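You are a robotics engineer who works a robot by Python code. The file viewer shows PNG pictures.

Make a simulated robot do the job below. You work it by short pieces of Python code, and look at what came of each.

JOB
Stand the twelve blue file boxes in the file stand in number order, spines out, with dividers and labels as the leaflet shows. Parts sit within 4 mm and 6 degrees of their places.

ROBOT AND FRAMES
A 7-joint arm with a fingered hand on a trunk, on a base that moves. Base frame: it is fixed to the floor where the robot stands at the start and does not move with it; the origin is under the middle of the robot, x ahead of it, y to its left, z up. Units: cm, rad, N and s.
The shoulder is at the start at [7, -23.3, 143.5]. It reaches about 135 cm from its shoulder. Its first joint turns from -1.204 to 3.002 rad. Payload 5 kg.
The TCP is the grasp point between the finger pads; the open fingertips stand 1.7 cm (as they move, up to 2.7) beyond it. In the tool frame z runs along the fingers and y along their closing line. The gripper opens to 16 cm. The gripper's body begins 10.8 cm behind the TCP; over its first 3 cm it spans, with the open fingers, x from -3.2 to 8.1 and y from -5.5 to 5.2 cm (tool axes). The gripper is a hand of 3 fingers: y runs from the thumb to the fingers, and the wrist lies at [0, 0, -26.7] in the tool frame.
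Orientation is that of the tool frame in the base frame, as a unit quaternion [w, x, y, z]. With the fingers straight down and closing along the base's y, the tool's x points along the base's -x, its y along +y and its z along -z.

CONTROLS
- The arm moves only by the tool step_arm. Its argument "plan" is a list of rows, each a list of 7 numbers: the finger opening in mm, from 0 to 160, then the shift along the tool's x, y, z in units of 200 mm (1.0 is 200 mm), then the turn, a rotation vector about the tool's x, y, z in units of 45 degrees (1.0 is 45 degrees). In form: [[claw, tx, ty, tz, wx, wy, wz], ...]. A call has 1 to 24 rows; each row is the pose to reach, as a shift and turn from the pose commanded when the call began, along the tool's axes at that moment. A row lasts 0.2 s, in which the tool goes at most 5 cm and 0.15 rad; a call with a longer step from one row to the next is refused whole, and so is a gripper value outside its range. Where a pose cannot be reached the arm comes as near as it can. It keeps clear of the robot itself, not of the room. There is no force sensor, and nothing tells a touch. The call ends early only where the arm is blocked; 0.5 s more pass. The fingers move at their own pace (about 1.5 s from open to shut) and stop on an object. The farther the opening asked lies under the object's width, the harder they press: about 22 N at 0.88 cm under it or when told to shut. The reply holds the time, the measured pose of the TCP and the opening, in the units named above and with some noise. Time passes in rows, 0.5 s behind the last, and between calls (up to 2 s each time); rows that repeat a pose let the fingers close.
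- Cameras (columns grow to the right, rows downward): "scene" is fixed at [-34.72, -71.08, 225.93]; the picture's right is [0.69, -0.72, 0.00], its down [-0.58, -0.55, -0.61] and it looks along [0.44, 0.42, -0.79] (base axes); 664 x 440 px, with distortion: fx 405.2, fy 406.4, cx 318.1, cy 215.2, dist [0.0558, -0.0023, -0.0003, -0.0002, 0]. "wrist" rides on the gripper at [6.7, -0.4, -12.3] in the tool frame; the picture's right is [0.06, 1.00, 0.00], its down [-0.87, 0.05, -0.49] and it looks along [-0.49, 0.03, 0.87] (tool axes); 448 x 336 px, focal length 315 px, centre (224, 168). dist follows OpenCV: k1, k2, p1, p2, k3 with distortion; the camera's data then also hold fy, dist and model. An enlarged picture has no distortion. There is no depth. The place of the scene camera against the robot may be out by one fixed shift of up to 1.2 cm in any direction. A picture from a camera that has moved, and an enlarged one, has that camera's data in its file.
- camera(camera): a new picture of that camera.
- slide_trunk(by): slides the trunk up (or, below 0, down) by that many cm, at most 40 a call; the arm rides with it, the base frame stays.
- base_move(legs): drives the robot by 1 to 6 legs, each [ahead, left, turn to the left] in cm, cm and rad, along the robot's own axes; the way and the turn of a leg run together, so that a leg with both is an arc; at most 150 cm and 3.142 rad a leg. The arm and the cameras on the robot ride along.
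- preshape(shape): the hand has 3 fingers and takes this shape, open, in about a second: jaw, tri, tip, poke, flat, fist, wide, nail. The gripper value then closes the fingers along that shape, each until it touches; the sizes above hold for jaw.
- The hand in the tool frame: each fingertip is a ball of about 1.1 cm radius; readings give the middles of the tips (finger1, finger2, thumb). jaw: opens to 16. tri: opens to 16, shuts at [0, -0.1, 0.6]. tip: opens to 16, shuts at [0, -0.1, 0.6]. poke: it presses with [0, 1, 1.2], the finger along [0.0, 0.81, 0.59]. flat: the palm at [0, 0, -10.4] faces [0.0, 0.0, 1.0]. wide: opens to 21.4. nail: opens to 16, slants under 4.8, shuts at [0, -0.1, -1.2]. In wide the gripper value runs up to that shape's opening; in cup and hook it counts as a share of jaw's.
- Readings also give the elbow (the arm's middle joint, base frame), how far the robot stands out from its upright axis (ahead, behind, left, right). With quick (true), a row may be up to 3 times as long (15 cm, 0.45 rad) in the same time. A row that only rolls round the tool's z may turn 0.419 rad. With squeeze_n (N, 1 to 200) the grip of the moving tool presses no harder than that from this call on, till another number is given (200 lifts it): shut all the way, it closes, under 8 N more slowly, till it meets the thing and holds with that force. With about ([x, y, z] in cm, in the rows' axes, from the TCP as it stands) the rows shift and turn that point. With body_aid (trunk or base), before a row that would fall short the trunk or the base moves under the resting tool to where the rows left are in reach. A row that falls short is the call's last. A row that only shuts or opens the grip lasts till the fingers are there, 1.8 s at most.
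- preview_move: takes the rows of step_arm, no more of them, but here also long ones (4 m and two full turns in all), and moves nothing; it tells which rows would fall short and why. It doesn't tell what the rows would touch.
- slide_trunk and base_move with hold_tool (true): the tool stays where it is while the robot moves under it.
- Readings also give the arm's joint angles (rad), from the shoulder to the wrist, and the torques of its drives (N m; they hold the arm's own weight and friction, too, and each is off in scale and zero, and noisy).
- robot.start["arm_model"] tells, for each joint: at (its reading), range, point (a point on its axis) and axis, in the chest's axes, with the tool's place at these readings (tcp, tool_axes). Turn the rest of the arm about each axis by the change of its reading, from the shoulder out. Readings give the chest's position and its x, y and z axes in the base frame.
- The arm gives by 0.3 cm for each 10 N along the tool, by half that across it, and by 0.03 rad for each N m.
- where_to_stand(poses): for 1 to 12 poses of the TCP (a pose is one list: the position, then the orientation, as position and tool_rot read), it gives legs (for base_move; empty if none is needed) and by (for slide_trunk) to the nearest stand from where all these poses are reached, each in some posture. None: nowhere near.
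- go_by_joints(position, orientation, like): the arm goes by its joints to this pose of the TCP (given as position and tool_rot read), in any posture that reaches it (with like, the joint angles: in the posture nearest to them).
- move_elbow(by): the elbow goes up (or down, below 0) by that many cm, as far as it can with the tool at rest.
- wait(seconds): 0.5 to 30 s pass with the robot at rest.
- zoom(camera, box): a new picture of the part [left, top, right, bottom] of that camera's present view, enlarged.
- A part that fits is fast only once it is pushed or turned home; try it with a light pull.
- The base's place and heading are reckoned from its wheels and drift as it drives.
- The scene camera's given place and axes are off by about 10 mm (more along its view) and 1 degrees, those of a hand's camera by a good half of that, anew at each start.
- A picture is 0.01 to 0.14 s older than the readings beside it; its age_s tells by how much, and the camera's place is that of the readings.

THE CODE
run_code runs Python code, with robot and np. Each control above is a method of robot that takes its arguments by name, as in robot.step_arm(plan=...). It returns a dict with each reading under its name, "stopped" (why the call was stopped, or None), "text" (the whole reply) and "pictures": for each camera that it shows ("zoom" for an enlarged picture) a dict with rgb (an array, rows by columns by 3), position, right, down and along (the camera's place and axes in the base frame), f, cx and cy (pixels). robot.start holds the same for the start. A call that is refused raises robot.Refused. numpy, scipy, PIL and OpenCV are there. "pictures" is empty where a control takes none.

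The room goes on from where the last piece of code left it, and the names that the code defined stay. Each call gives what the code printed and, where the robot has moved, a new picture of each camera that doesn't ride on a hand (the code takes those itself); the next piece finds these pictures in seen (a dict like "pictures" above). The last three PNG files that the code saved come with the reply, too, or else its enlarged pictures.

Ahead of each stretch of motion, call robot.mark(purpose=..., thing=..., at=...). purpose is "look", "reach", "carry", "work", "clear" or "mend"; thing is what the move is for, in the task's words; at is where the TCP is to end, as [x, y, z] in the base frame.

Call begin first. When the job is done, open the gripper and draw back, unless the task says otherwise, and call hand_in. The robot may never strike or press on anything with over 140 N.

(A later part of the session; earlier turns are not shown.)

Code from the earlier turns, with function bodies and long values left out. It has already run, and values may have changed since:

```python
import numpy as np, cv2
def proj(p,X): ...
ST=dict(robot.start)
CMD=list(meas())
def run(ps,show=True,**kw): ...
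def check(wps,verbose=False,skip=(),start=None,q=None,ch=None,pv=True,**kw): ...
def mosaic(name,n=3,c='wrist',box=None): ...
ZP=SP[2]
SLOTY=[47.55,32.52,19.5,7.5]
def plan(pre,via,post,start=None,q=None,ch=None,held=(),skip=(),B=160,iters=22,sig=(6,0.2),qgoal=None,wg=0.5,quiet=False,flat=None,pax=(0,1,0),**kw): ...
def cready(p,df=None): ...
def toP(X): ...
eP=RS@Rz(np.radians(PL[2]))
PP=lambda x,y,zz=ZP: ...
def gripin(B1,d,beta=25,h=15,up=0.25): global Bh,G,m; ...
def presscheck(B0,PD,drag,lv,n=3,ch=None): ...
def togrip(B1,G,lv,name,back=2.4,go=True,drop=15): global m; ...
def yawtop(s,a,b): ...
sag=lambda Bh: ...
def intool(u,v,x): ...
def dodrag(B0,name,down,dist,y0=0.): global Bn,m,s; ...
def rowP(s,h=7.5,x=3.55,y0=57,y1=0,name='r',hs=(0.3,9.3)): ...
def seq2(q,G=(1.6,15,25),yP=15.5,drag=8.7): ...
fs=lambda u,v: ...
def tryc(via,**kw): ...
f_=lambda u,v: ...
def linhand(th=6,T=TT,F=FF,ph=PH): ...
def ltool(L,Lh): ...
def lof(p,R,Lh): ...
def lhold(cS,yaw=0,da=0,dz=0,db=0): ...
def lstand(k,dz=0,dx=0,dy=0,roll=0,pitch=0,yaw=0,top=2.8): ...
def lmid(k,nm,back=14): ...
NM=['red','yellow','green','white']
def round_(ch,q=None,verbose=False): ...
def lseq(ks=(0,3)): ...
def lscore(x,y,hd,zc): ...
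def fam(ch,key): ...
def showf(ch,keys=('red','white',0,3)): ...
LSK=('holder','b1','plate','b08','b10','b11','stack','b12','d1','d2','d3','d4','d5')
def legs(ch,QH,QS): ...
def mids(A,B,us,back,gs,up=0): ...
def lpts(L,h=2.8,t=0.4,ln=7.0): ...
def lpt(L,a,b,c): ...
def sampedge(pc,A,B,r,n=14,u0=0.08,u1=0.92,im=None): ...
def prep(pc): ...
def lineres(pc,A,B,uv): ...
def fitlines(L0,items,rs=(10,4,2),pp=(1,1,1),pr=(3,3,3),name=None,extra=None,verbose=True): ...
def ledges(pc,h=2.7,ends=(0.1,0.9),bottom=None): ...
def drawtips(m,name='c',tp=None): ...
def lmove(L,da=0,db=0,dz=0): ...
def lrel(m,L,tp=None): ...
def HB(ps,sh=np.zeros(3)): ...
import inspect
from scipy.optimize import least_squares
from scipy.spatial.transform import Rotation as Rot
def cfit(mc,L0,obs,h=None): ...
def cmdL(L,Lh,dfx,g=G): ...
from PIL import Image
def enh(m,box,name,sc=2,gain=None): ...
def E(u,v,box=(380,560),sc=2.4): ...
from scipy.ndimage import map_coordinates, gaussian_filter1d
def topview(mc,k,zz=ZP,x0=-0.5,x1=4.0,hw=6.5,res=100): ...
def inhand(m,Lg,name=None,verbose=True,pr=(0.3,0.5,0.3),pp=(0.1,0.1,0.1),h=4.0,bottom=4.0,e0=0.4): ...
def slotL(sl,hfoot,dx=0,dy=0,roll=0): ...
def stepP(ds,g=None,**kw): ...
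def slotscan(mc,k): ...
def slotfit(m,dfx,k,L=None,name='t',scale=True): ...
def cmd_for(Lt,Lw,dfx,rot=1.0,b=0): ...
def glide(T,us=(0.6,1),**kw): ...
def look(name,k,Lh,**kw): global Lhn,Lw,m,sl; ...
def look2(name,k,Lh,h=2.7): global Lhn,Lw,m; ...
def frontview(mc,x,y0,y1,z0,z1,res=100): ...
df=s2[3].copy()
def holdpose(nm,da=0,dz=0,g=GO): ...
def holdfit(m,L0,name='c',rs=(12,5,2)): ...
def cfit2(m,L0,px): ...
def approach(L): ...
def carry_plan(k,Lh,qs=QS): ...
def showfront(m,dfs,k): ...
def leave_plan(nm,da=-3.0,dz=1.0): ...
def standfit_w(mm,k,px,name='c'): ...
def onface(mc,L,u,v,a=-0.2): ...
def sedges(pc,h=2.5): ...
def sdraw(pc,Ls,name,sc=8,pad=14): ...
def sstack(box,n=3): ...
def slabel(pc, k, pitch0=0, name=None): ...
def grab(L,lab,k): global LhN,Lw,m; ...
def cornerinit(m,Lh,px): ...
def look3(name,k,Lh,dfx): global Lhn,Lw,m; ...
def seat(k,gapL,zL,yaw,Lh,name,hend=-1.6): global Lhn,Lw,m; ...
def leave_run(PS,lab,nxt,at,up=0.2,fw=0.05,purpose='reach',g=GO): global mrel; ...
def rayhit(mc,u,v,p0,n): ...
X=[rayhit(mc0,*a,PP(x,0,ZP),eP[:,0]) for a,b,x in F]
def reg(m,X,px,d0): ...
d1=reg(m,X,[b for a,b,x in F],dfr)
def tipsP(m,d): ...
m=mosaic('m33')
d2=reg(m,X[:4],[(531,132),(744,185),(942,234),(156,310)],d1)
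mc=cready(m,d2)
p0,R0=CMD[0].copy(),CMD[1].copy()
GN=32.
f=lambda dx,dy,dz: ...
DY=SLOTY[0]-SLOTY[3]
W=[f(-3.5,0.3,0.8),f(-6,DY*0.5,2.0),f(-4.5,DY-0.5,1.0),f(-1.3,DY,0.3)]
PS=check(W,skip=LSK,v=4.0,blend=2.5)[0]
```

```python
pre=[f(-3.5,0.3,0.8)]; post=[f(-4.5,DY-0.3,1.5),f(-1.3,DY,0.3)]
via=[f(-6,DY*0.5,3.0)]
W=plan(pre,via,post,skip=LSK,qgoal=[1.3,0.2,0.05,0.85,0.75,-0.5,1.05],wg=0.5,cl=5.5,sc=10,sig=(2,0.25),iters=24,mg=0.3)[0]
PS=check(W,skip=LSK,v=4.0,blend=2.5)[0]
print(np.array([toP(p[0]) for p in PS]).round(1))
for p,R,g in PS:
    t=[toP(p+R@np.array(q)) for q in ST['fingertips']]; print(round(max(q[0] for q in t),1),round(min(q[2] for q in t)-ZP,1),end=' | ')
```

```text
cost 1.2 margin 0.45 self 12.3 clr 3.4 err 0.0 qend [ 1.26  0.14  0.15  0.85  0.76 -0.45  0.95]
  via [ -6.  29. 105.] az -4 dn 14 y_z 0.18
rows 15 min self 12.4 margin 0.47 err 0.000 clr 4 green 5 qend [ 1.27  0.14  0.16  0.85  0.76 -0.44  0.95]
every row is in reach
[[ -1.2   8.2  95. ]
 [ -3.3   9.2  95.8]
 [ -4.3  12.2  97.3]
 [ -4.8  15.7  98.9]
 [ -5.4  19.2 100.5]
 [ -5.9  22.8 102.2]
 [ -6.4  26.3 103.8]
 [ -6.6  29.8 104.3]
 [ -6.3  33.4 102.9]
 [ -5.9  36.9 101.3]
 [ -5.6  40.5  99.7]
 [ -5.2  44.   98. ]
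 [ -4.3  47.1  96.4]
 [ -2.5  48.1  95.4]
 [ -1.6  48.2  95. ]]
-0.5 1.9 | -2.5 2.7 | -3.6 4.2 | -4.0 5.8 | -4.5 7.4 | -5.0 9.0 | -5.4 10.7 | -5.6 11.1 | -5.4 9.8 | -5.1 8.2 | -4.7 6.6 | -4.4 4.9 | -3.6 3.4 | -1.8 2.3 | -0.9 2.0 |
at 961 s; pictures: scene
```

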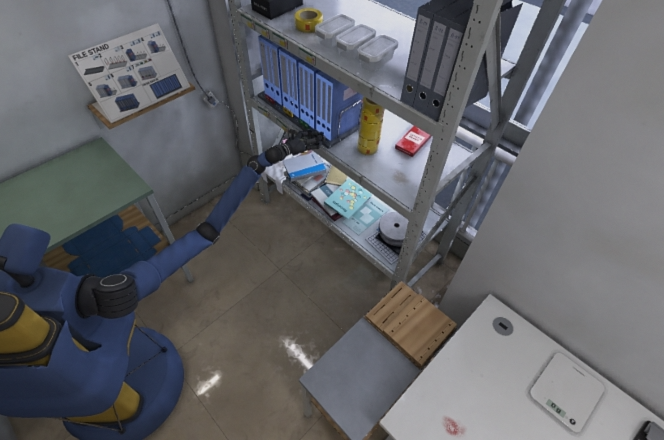

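```python
pre=[f(-3.2,0.5,1.2)]; post=[f(-3.0,DY-1.5,4.0),f(-1.3,DY,0.3)]
via=[f(-5,DY*0.5,8.0)]
W2=plan(pre,via,post,skip=LSK,qgoal=[1.3,0.2,0.05,0.85,0.75,-0.5,1.05],wg=0.5,cl=5.5,sc=10,sig=(2,0.25),iters=24,mg=0.3)[0]
PS2=check(W2,skip=LSK,v=4.0,blend=2.5)[0]
print(np.array([toP(p[0]) for p in PS2]).round(1))
for p,R,g in PS2:
    t=[toP(p+R@np.array(q)) for q in ST['fingertips']]; print(round(max(q[0] for q in t),1),round(min(q[2] for q in t)-ZP,1),end=' | ')
```

```text
cost 0.9 margin 0.37 self 12.8 clr 5.1 err 0.0 qend [ 1.26  0.15  0.14  0.85  0.76 -0.46  0.97]
  via [ -6.  29. 104.] az -5 dn 17 y_z 0.18
rows 15 min self 12.8 margin 0.41 err 0.000 clr 5 green 5 qend [ 1.26  0.14  0.15  0.85  0.76 -0.45  0.96]
every row is in reach
[[ -1.1   8.3  95.1]
 [ -3.    9.3  96. ]
 [ -4.   12.3  97.5]
 [ -4.6  15.7  99. ]
 [ -5.1  19.2 100.5]
 [ -5.7  22.6 101.9]
 [ -6.2  26.1 103.4]
 [ -6.3  29.6 104. ]
 [ -5.8  33.1 103.1]
 [ -5.1  36.7 101.9]
 [ -4.5  40.3 100.8]
 [ -3.8  43.8  99.7]
 [ -2.9  46.7  97.9]
 [ -1.9  47.9  95.8]
 [ -1.6  48.2  95. ]]
-0.4 2.0 | -2.2 2.9 | -3.3 4.4 | -3.8 5.9 | -4.3 7.3 | -4.7 8.8 | -5.2 10.3 | -5.3 10.8 | -4.8 9.9 | -4.2 8.8 | -3.6 7.7 | -3.0 6.6 | -2.2 4.8 | -1.2 2.7 | -0.9 2.0 |
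at 961 s; pictures: scene
```

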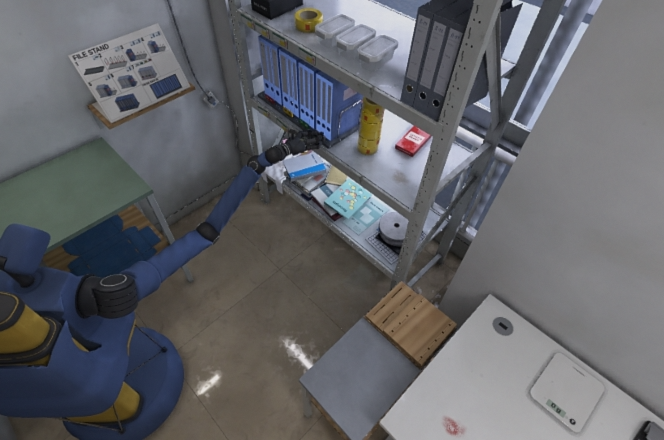

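```python
robot.mark(purpose='mend',thing='label 01-03 (leaning)',at=[float(v) for v in PS2[-1][0]+1.2*eP[:,0]])
r=run(PS2)
m=mosaic('m34')
sp=cready(sstack([266,90,346,150],4))
x1=slabel(sp,1,0); x2=slabel(sp,2,0); x3=slabel(sp,3,0,'d3')
```

```text
t 964.4 pos [83.1  70.93 94.79] err [ 0.1  -0.11 -0.25] [-0.26  0.16  0.03] open 3.24 elbow [14.27, 60.2, 75.47] q [ 1.26  0.13  0.15  0.88  0.77 -0.46  0.93]
yellow dx -0.01 dy -0.12 proud 2.84 pitch 0.2 roll 0.6 rms 0.20 n 47
green dx 0.07 dy 0.06 proud 2.79 pitch -0.0 roll 0.2 rms 0.47 n 47
white dx 0.03 dy -0.20 proud 9.13 pitch 0.2 roll 0.2 rms 0.51 n 38
at 964 s; pictures: scene, m34.png, d3.png
```

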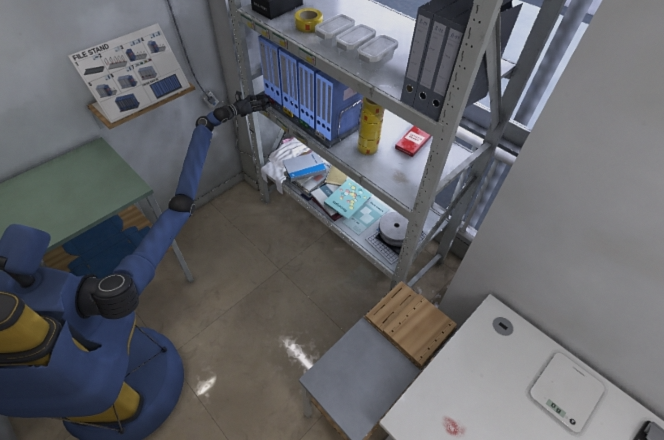

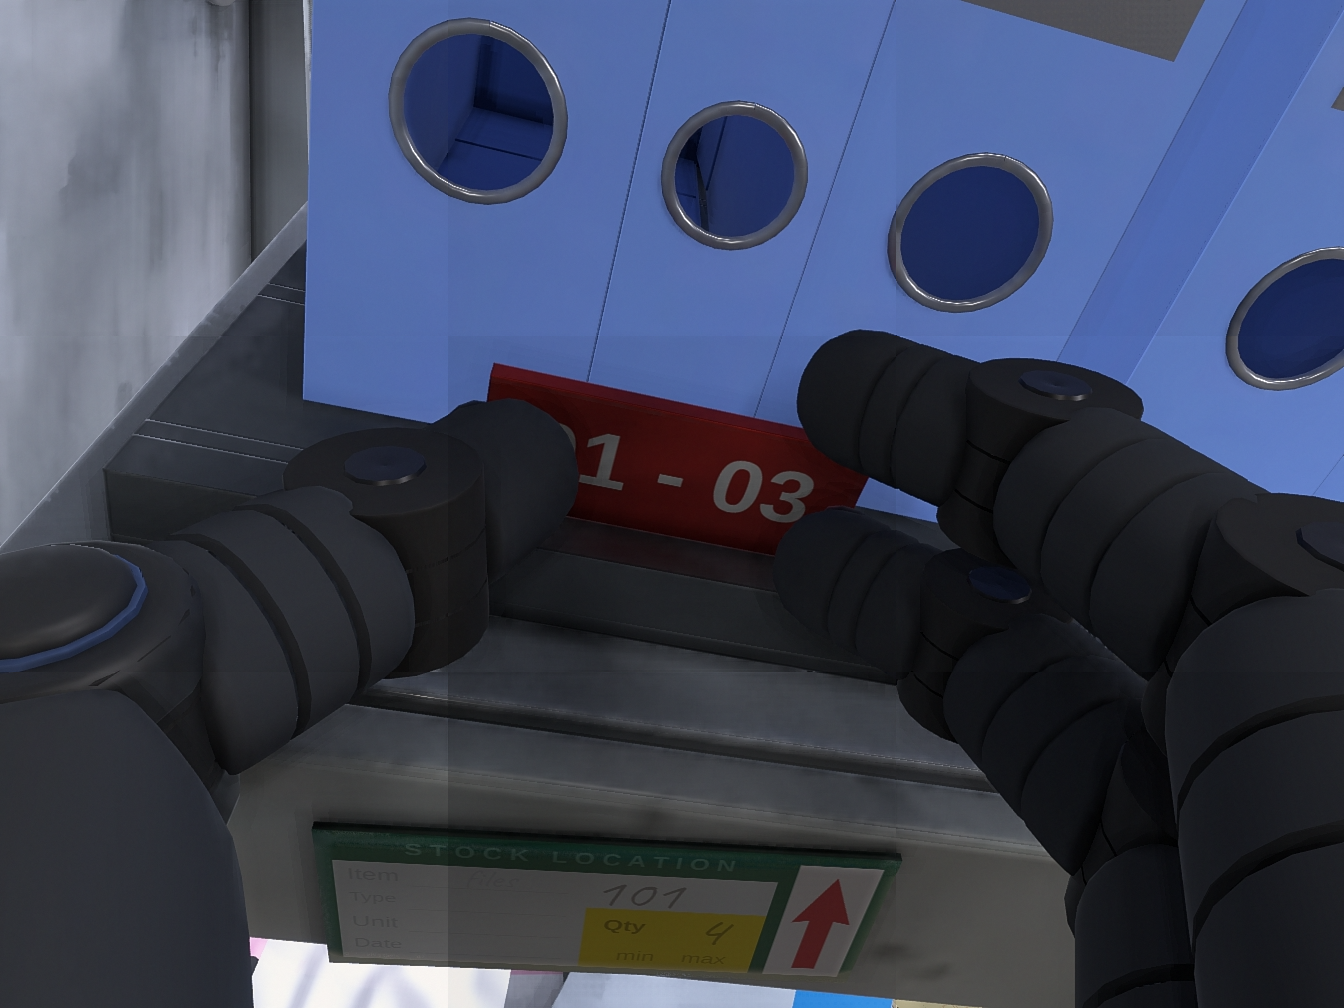

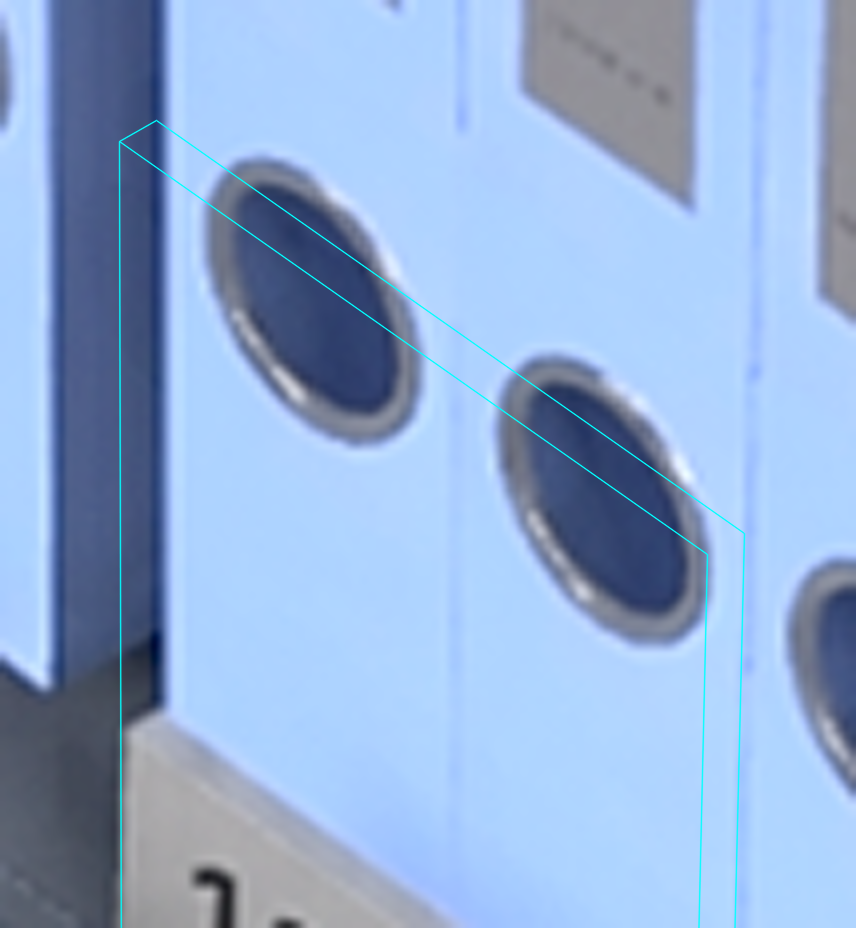

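```python
def reg0(m,rings,lips,d0):
    mc=cready(m,d0); up=np.array([0,0,1.])
    def res(d):
        q=dict(mc); q['position']=mc['position']+d[0]*eP[:,0]+d[1]*up
        R_=[toP(rayhit(q,*u,PP(3.55,0,ZP),eP[:,0])) for u in rings]
        o=[r[2]-ZP-6.29 for r in R_]+[(R_[0][1]-R_[2][1]-9.03)*1.5]
        o+=[toP(rayhit(q,u,v,PP(0,0,ZP),up))[0]-x for (u,v),x in lips]
        return np.array(o)
    s=least_squares(res,np.zeros(2)); print('reg',s.x.round(2),s.fun.round(2)); return d0+s.x[0]*eP[:,0]+s.x[1]*up
d3=reg0(m,[(478,111),(734,175),(971,232)],[((580,519),1.24),((760,553),1.24),((135,435),1.24)],df)
tp=tipsP(m,d3); mc=cready(m,d3)
for u,v in ((494,364),(640,393),(790,424)): print('top back edge',(toP(rayhit(mc,u,v,PP(0,0,ZP+2.82),np.array([0,0,1.])))-[0,0,ZP]).round(2))
```

```text
reg [-0.22  0.17] [-0.    0.02  0.09 -0.07 -0.01  0.04 -0.11]
tips upper [-1.06 45.24  4.88] lower [-1.32 44.85  1.91] thumb [-1.28 50.36  2.47]
top back edge [ 1.34 50.96  2.82]
top back edge [ 1.44 48.39  2.82]
top back edge [ 1.5  45.59  2.82]
at 964 s; pictures: none, as the robot has not moved
```

```python
r=stepP([(0.65,0,-0.15),(1.05,0,-0.2),(1.22,0,-0.2)])
m=mosaic('m35')
```

```text
t 965.2 pos [84.42 71.02 94.72] err [ 0.21  0.12 -0.12] [-0.26  0.16  0.03] open 3.24 elbow [14.6, 60.1, 77.03] q [ 1.29  0.14  0.15  0.82  0.75 -0.43  0.95]
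at 965 s; pictures: scene, m35.png
```

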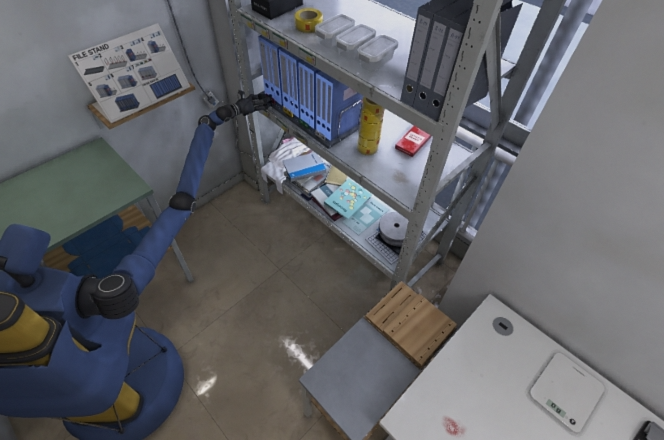

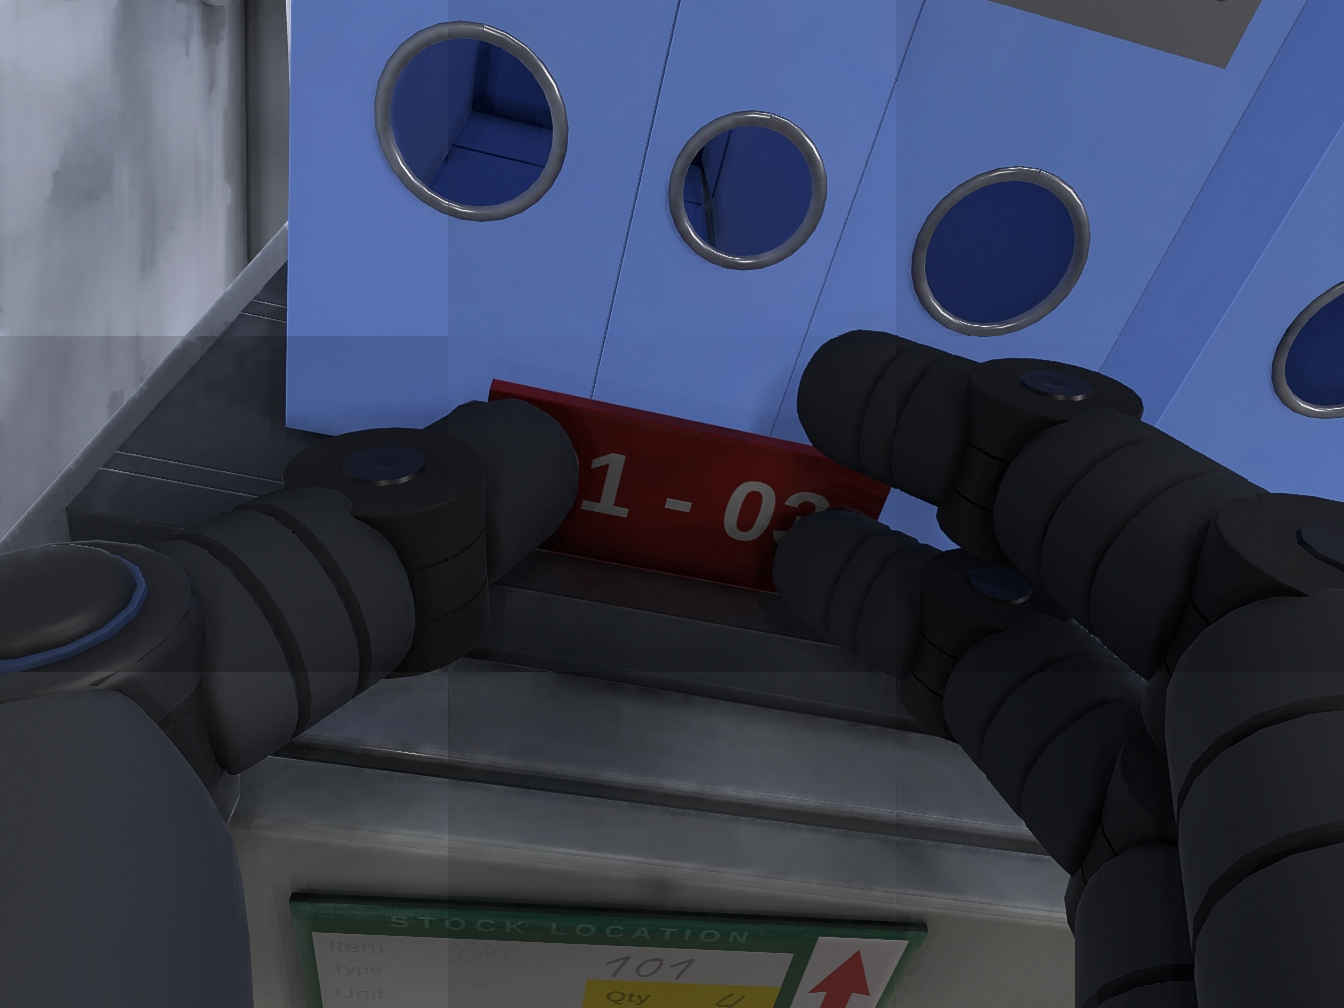

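```python
d4=reg0(m,[(471,121),(747,190),(1000,251)],[((560,554),1.24),((760,589),1.24),((107,468),1.24)],d3)
tp=tipsP(m,d4); mc=cready(m,d4)
for u,v in ((493,379),(640,409),(790,441)): print('top back edge',(toP(rayhit(mc,u,v,PP(0,0,ZP+2.82),np.array([0,0,1.])))-[0,0,ZP]).round(2))
p0,R0=CMD[0].copy(),CMD[1].copy()
f=lambda dx,dy,dz,g=GN:(p0+eP@np.array([dx,dy,dz]),R0,g)
for end in (f(-14,-8,16,100.),f(-12,-3,16,100.),f(-14,-14,18,100.)):
    Wd=[f(-2.5,0,1.2),end]; PSd=check(Wd,skip=LSK,v=4.0,blend=2.5)[0]
```

```text
reg [ 0.03 -0.07] [ 0.    0.02  0.08 -0.06 -0.06  0.03 -0.06]
tips upper [ 0.27 45.3   4.71] lower [ 0.02 44.92  1.74] thumb [ 0.04 50.42  2.3 ]
top back edge [ 1.84 50.94  2.82]
top back edge [ 1.89 48.47  2.82]
top back edge [ 1.91 45.81  2.82]
rows 8 min self 12.5 margin 0.39 err 0.000 clr 4 green 5 qend [ 1.28  0.14  0.07  1.29  1.07 -0.76  0.54]
every row is in reach
rows 8 min self 12.5 margin 0.45 err 0.000 clr 2 green 5 qend [ 1.33  0.11  0.06  1.14  1.02 -0.68  0.64]
every row is in reach
rows 9 min self 12.6 margin 0.38 err 0.000 clr 4 green 5 qend [ 1.27  0.19  0.09  1.37  1.09 -0.84  0.48]
every row is in reach
at 965 s; pictures: scene
```

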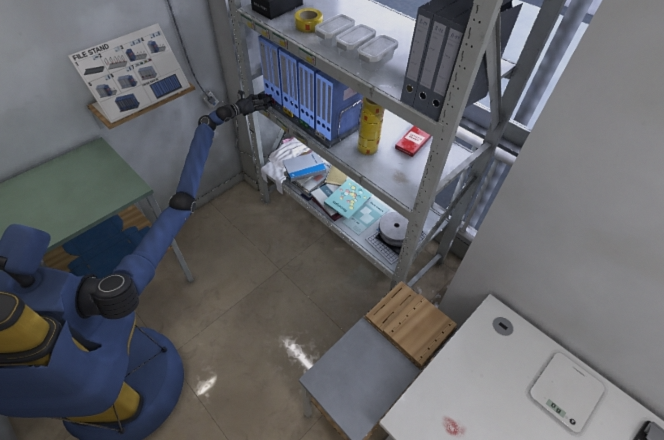

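```python
Rup=Rot.from_rotvec(-np.radians(14)*eP[:,1]).as_matrix()@R0
end=(p0+eP@np.array([-27,-21,12.]),Rup,110.)
W=plan([f(-2.2,-0.3,1.2)],[(p0+eP@np.array([-9,-12,10.]),R0,70.)],[end],skip=LSK,cl=5.5,sc=10,sig=(2,0.15),iters=22,mg=0.3)[0]
PSd=check(W,skip=LSK,v=4.2,blend=2.5)[0]
print(np.array([list(toP(p[0]))+[p[2]] for p in PSd]).round(1))
for p,R,g in PSd:
    t=[toP(p+R@np.array(q)) for q in ([1.5,6.5,.6],[-1.5,6.5,.6],[0,-6.5,.6])]; print(round(max(q[0] for q in t),1),round(min(q[2] for q in t)-ZP,1),end=' | ')
```

```text
cost 0.7 margin 0.46 self 11.2 clr 4.3 err 0.1 qend [ 0.93  0.18  0.1   1.89  1.01 -0.79  0.47]
  via [-21.  32. 105.] az -3 dn -5 y_z 0.18
rows 11 min self 11.2 margin 0.46 err 0.000 clr 5 green 5 qend [ 0.93  0.18  0.1   1.89  1.01 -0.79  0.47]
every row is in reach
[[ -1.2  48.1  95.3  32. ]
 [ -3.6  46.9  96.5  34.1]
 [ -6.6  44.5  97.8  40. ]
 [ -9.5  42.   99.2  45.8]
 [-12.4  39.5 100.5  51.7]
 [-15.4  37.  101.8  57.6]
 [-18.3  34.5 103.1  63.4]
 [-21.3  32.  104.4  69.3]
 [-24.4  29.5 105.7  89. ]
 [-26.6  27.8 106.5 104.7]
 [-27.4  27.2 106.8 110. ]]
-0.5 2.2 | -2.9 3.3 | -5.9 4.7 | -8.8 6.0 | -11.7 7.4 | -14.6 8.7 | -17.5 10.0 | -20.4 11.4 | -23.5 12.6 | -25.7 13.6 | -26.4 13.9 |
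at 965 s; pictures: scene
```

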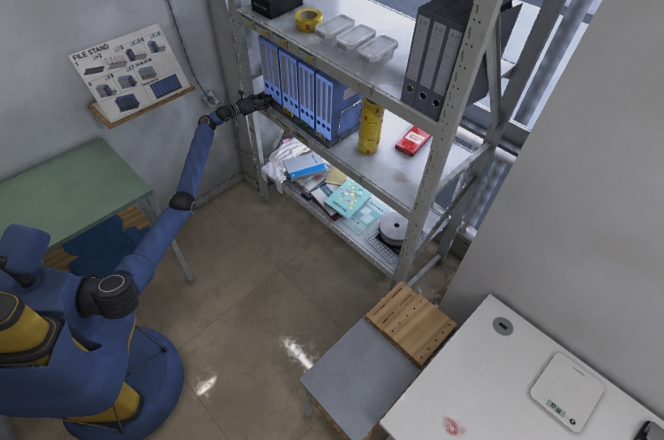

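```python
robot.mark(purpose='clear',thing='file stand',at=[float(v) for v in PSd[-1][0]])
r=run(PSd)
m=mosaic('m36')
sp=cready(sstack([258,86,342,142],4))
Image.fromarray(sp['rgb']).resize((1328,882),Image.BICUBIC).save('zB.png')
for k in range(3): slabel(sp,k,0)
sdraw(sp,[lstand(3,top=2.8)],'d3',sc=8)
```

```text
t 967.8 pos [ 55.24  53.19 106.77] err [ 0.23  0.1  -0.07] [-0.22  0.15 -0.03] open 10.47 elbow [10.06, 53.68, 59.13] q [ 0.93  0.18  0.08  1.89  1.03 -0.79  0.46]
red dx 0.02 dy -0.15 proud 2.87 pitch 3.3 roll 0.1 rms 0.29 n 48
yellow dx 0.00 dy -0.13 proud 2.85 pitch 0.0 roll 0.6 rms 0.23 n 47
green dx 0.09 dy 0.05 proud 2.80 pitch -0.3 roll 0.1 rms 0.40 n 47
at 968 s; pictures: scene, m36.png, zB.png, d3.png
```

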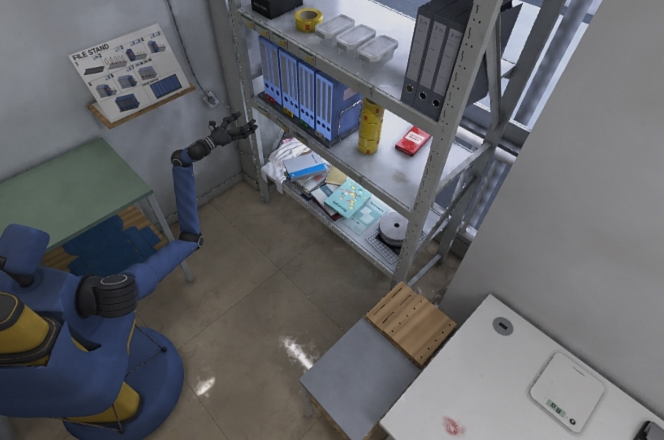

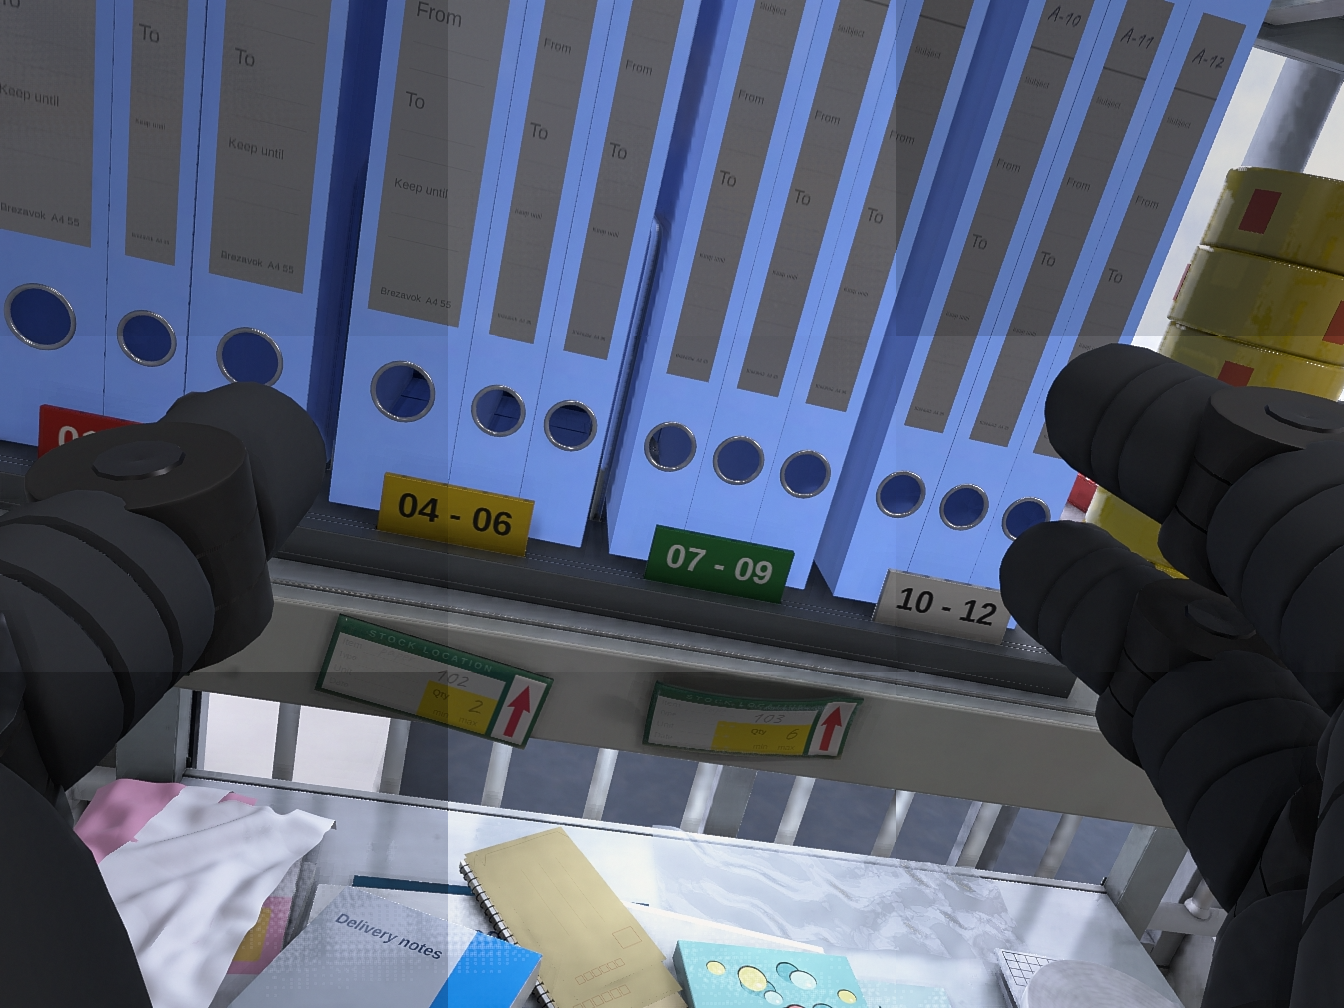

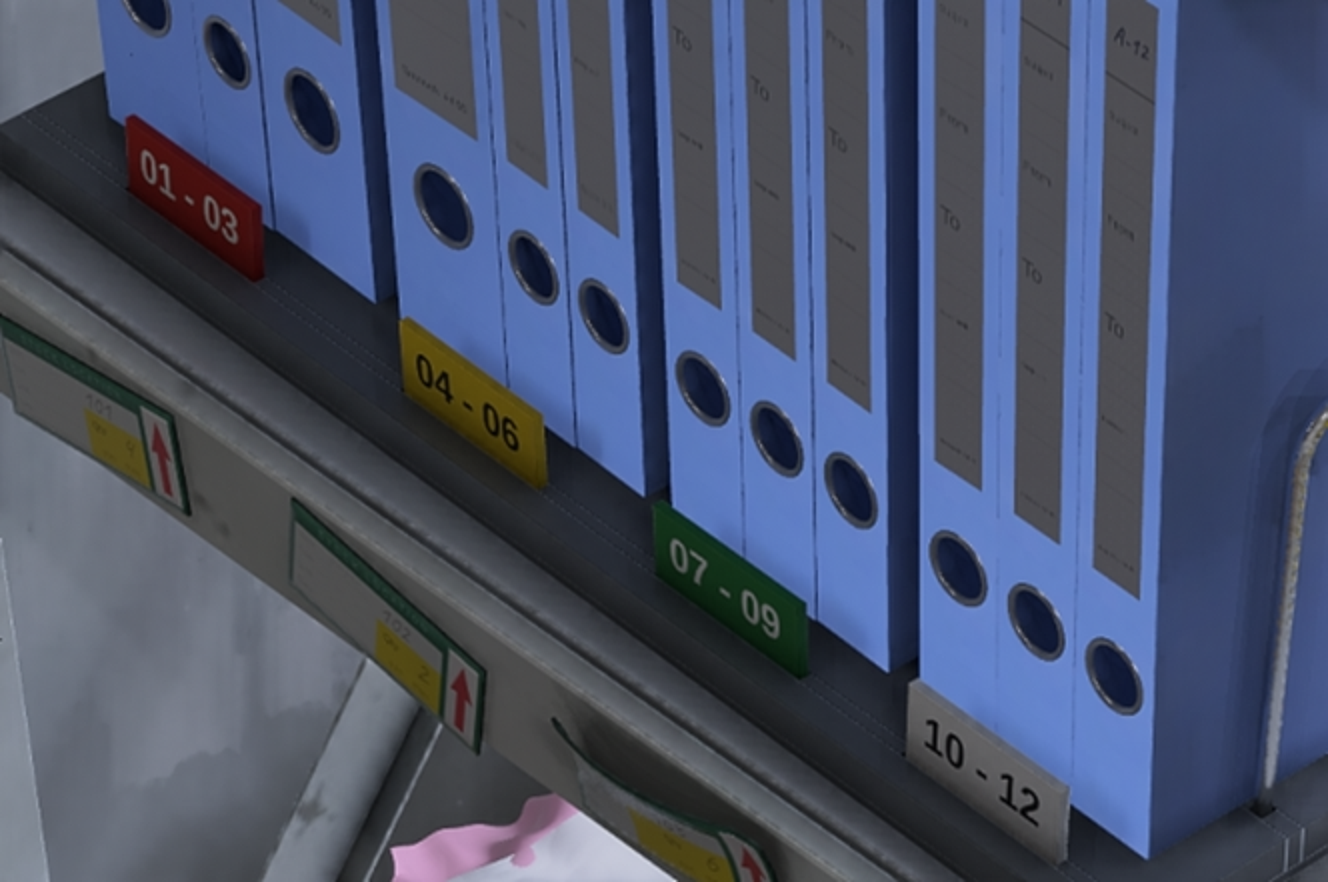

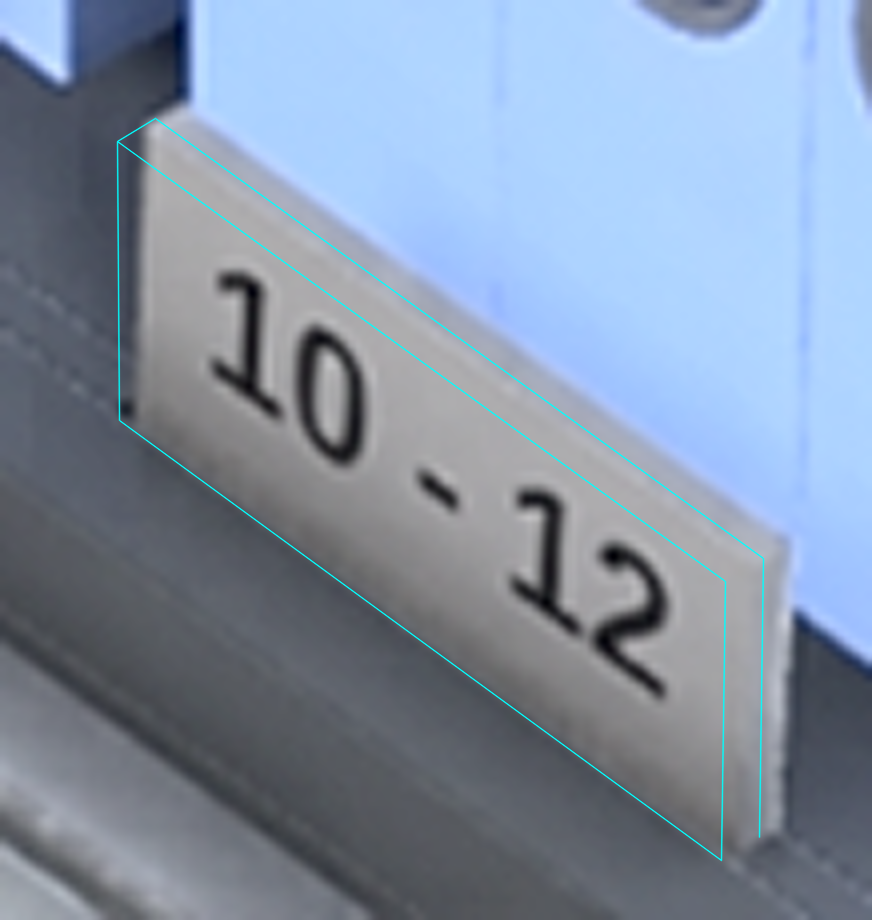

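```python
def slabel(pc,k,pitch0=0,name=None):
    from scipy.ndimage import gaussian_filter
    sm=gaussian_filter(pc['rgb'].astype(float),(0.6,0.6,0))
    def mk(x):
        R=eP@Rot.from_euler('z',0.3,degrees=True).as_matrix()@Rot.from_euler('yx',[x[3],x[4]],degrees=True).as_matrix()
        return (np.array(PP(1.5+x[0],SLOTY[k]+x[1],ZP))+R[:,2]*x[2],R)
    def segs(x):
        h=x[2]
        return [((0.2,3.5,0),(0.2,-3.5,0)),((-0.2,3.5,0),(-0.2,3.5,-h)),((0.2,-3.5,0),(0.2,-3.5,-h)),((-0.2,3.5,-h-0.04),(-0.2,-3.5,-h-0.04))]
    x=np.array([0.04,-0.08,2.82,pitch0,0.])
    for r_ in (3,2,1.5):
        L=mk(x); obs=[]
        for j,(A,B) in enumerate(segs(x)):
            a,b=proj(pc,lpt(L,*A)).ravel(),proj(pc,lpt(L,*B)).ravel(); t=(b-a)/np.linalg.norm(b-a); n=np.array([-t[1],t[0]])
            for u in np.linspace(0.12,0.88,14):
                q=a+(b-a)*u; ss=np.arange(-r_-0.5,r_+0.55,0.1); pts=q+ss[:,None]*n
                pr=np.stack([map_coordinates(sm[...,c],[pts[:,1],pts[:,0]],order=3,prefilter=False) for c in range(3)],-1)
                g=np.linalg.norm(np.gradient(pr,axis=0),axis=1); i=np.argmax(g)
                if 2<i<len(ss)-3: obs.append((j,q+ss[i]*n))
        def res(x):
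            L=mk(x); S_=segs(x); o=[]
            for j,q in obs:
                a,b=proj(pc,lpt(L,*S_[j][0])).ravel(),proj(pc,lpt(L,*S_[j][1])).ravel(); t=(b-a)/np.linalg.norm(b-a); o.append((q-a)@np.array([-t[1],t[0]]))
            return np.array(o+[x[0]/0.3,x[4]/3,(x[2]-2.8)/0.5])
        s=least_squares(res,x,loss='soft_l1',f_scale=0.2); x=s.x
    print(NM[k],'dx %.2f dy %.2f proud %.2f pitch %.1f roll %.1f'%tuple(x),'rms %.2f n %d'%(np.sqrt(np.mean(s.fun**2)),len(obs)))
    if name: sdraw(pc,[mk(x)],name,sc=7)
    return x
def alllab(names=(None,)*4):
    sp=cready(sstack([258,86,342,142],6))
    for k,p_ in enumerate((3,0,0,2.5)): slabel(sp,k,p_,names[k])
    return sp
spA=alllab()
r=robot.wait(seconds=15); print(r['time_s'])
spB=alllab(('d0',None,None,'d3'))
```

```text
red dx 0.02 dy -0.16 proud 2.88 pitch 3.1 roll 0.2 rms 0.26 n 55
yellow dx 0.00 dy -0.13 proud 2.84 pitch 0.2 roll 0.5 rms 0.30 n 56
green dx 0.09 dy 0.05 proud 2.80 pitch -0.2 roll 0.1 rms 0.34 n 55
white dx 0.05 dy -0.16 proud 2.95 pitch 2.1 roll 0.3 rms 0.25 n 56
982.8
red dx 0.02 dy -0.15 proud 2.88 pitch 3.1 roll 0.2 rms 0.26 n 55
yellow dx 0.00 dy -0.13 proud 2.84 pitch 0.2 roll 0.6 rms 0.31 n 56
green dx 0.09 dy 0.05 proud 2.80 pitch -0.2 roll 0.1 rms 0.34 n 55
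white dx 0.05 dy -0.16 proud 2.96 pitch 2.0 roll 0.2 rms 0.25 n 56
at 983 s; pictures: scene, d0.png, d3.png
```

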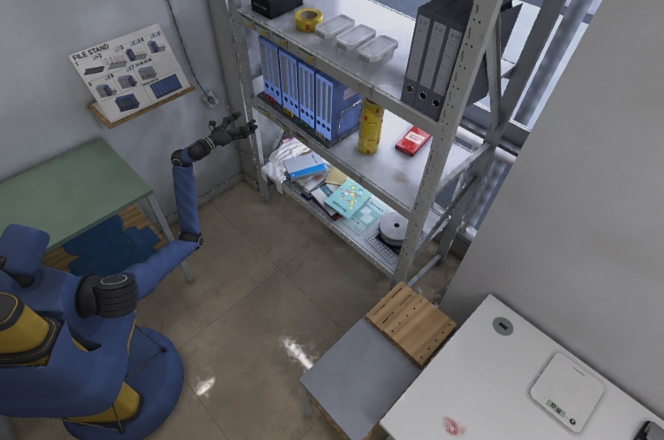

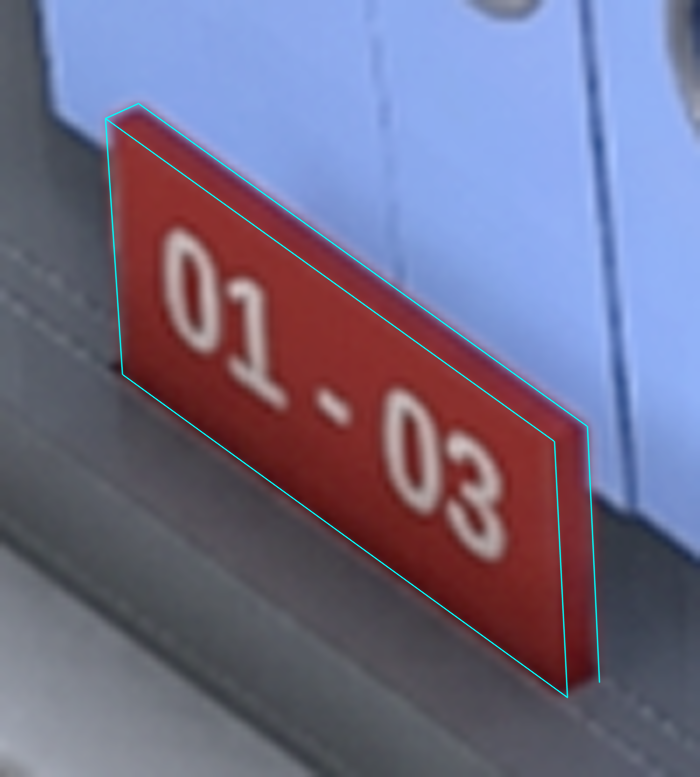

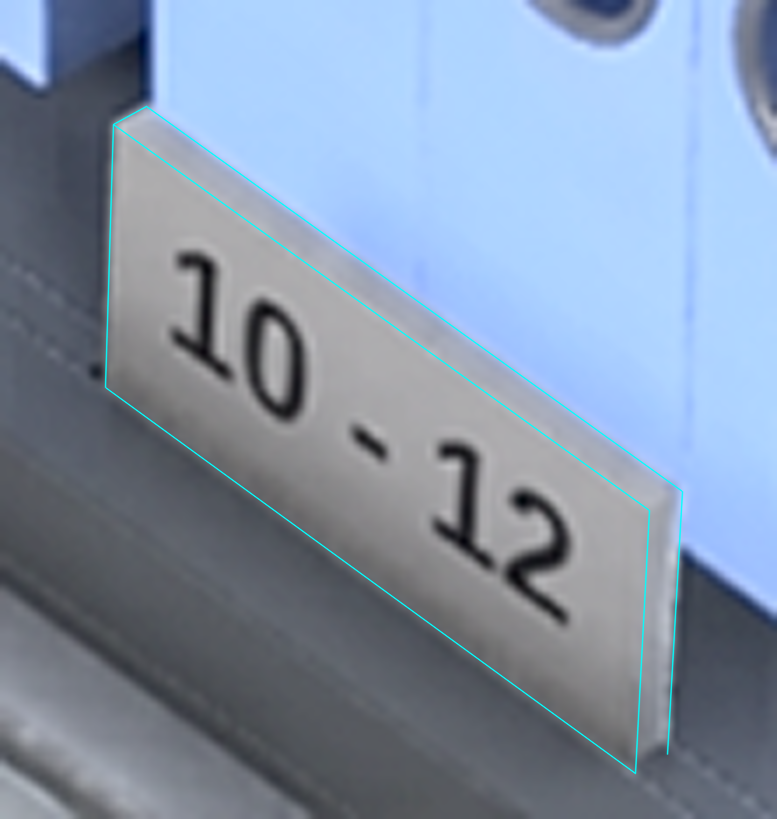

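```python
import types
fs=[(f.__code__.co_filename,n,str(inspect.signature(f))) for n,f in list(globals().items()) if isinstance(f,types.FunctionType) and f.__code__.co_filename.startswith('code')]
fs.sort(key=lambda t:int(t[0][4:]))
print('; '.join('%s:%s%s'%(a[4:],n,s[:70]) for a,n,s in fs if int(a[4:])<260))
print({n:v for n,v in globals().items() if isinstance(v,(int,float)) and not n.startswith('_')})
```

```text
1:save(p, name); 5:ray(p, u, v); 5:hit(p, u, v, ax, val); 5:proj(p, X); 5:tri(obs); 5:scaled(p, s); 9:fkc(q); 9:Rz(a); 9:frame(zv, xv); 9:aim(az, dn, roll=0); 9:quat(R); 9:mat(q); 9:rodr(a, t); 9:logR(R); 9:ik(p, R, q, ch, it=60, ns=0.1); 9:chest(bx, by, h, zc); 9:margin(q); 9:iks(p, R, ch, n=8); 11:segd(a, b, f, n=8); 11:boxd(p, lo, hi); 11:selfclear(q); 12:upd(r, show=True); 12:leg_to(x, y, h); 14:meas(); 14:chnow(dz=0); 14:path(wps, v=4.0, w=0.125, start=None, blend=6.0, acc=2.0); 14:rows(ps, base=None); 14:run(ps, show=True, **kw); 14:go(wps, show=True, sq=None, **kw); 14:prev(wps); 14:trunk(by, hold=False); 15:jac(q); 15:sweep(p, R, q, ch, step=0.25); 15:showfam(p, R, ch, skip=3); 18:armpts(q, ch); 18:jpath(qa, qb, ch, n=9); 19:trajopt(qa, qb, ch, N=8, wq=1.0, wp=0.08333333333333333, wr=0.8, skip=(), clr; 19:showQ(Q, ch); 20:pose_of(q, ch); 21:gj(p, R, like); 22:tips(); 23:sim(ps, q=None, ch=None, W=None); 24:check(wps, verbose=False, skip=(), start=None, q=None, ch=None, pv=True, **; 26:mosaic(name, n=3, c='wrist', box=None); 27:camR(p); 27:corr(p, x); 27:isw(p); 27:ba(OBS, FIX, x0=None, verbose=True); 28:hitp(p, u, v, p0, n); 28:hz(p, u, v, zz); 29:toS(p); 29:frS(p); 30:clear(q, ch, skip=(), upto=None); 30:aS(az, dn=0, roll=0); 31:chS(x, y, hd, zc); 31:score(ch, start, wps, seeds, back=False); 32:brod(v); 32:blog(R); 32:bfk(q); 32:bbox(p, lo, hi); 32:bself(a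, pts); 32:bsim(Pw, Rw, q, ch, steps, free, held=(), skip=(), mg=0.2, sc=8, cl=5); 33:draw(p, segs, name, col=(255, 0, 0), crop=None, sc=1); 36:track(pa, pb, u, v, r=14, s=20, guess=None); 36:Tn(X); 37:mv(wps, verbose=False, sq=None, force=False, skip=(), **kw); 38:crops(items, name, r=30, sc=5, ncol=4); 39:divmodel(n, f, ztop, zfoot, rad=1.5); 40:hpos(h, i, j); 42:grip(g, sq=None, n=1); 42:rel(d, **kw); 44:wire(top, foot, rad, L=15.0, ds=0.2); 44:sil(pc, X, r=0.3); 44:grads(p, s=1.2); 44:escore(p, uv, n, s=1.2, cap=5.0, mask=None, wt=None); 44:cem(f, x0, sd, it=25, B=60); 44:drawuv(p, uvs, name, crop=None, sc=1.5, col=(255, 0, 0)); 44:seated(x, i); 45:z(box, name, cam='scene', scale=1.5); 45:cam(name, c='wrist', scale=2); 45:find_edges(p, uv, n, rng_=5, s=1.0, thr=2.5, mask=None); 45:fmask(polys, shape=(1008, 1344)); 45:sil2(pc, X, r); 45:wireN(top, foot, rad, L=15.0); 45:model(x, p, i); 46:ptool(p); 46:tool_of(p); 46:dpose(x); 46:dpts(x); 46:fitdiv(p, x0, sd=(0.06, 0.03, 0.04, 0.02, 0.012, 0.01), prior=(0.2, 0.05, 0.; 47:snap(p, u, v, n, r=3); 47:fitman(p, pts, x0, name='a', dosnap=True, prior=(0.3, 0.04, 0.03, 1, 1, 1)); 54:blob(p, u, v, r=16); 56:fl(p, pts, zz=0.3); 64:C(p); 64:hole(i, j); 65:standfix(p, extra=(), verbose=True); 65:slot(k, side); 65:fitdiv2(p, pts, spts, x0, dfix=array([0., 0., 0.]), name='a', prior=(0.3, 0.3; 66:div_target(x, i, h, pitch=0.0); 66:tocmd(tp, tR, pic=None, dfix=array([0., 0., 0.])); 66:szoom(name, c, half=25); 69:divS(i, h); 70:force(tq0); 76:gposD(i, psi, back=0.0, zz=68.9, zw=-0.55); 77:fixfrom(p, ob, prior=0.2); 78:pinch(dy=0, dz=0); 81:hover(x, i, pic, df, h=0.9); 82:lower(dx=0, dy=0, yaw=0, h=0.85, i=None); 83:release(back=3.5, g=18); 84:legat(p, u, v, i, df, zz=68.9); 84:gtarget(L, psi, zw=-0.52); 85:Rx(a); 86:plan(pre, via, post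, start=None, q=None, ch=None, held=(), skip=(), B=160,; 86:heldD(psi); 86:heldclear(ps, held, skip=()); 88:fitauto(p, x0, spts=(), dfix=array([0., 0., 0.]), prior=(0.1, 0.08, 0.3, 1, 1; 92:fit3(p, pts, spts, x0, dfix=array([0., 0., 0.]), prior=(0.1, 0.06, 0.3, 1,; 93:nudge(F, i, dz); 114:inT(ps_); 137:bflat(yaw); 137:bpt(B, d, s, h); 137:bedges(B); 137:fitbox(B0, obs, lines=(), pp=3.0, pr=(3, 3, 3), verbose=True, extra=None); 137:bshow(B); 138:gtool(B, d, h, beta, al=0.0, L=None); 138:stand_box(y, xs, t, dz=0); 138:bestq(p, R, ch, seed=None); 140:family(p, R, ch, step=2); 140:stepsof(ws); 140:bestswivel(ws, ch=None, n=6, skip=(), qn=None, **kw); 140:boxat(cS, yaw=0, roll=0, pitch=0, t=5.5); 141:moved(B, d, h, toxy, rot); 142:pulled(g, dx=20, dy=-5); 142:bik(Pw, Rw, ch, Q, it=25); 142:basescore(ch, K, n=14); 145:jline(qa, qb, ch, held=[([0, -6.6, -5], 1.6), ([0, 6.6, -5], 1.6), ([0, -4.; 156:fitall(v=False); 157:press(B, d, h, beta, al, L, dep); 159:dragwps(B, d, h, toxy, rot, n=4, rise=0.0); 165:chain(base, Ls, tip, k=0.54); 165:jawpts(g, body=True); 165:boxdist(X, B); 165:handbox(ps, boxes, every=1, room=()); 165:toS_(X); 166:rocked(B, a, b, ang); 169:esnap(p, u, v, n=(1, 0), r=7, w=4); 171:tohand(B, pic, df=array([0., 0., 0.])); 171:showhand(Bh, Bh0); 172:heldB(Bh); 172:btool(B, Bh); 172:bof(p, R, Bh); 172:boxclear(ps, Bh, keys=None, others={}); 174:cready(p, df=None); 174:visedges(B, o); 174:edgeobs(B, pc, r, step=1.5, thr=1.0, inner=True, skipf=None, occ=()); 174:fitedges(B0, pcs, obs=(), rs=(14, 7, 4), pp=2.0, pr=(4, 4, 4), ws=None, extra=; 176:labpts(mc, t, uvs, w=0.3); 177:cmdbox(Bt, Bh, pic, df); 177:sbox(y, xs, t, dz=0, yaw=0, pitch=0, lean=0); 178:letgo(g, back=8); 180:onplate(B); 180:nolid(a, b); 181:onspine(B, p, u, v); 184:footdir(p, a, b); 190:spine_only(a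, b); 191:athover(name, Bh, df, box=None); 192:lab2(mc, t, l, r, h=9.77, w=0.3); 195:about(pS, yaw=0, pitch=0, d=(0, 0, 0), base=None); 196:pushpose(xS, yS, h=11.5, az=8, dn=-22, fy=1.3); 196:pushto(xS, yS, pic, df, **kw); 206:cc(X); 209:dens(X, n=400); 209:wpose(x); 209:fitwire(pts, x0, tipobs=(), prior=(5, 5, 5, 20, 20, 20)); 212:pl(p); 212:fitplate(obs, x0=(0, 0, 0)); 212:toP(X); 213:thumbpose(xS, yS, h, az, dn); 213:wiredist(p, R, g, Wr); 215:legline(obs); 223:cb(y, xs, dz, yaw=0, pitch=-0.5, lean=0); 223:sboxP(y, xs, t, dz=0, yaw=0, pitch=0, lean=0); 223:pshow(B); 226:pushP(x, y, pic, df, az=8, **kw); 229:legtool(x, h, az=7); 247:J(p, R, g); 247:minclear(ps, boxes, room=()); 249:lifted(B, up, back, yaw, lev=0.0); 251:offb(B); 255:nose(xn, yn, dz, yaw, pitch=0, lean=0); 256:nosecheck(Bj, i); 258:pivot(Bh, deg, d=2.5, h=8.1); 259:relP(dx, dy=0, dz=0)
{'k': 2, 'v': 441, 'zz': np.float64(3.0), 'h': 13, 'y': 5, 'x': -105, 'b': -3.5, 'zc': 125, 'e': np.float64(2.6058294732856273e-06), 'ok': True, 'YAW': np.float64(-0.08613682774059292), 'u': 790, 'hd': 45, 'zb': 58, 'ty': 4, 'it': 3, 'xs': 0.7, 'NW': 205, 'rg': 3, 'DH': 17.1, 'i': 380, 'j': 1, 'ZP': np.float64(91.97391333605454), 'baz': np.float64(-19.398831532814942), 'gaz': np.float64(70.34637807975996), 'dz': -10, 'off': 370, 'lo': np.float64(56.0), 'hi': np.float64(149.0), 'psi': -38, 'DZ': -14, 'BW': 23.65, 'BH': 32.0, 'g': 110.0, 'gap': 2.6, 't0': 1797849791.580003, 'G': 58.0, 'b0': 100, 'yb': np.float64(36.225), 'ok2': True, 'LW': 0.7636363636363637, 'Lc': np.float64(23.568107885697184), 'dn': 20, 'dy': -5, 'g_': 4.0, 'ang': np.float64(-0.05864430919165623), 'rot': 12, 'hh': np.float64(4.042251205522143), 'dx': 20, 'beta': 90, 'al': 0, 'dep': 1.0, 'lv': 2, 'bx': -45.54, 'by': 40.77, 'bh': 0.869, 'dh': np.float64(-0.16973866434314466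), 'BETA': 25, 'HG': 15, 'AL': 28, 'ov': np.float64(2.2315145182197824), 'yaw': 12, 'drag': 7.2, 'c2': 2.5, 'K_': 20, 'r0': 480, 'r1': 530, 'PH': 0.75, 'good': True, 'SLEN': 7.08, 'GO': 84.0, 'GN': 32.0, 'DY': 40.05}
at 983 s; pictures: none, as the robot has not moved
```

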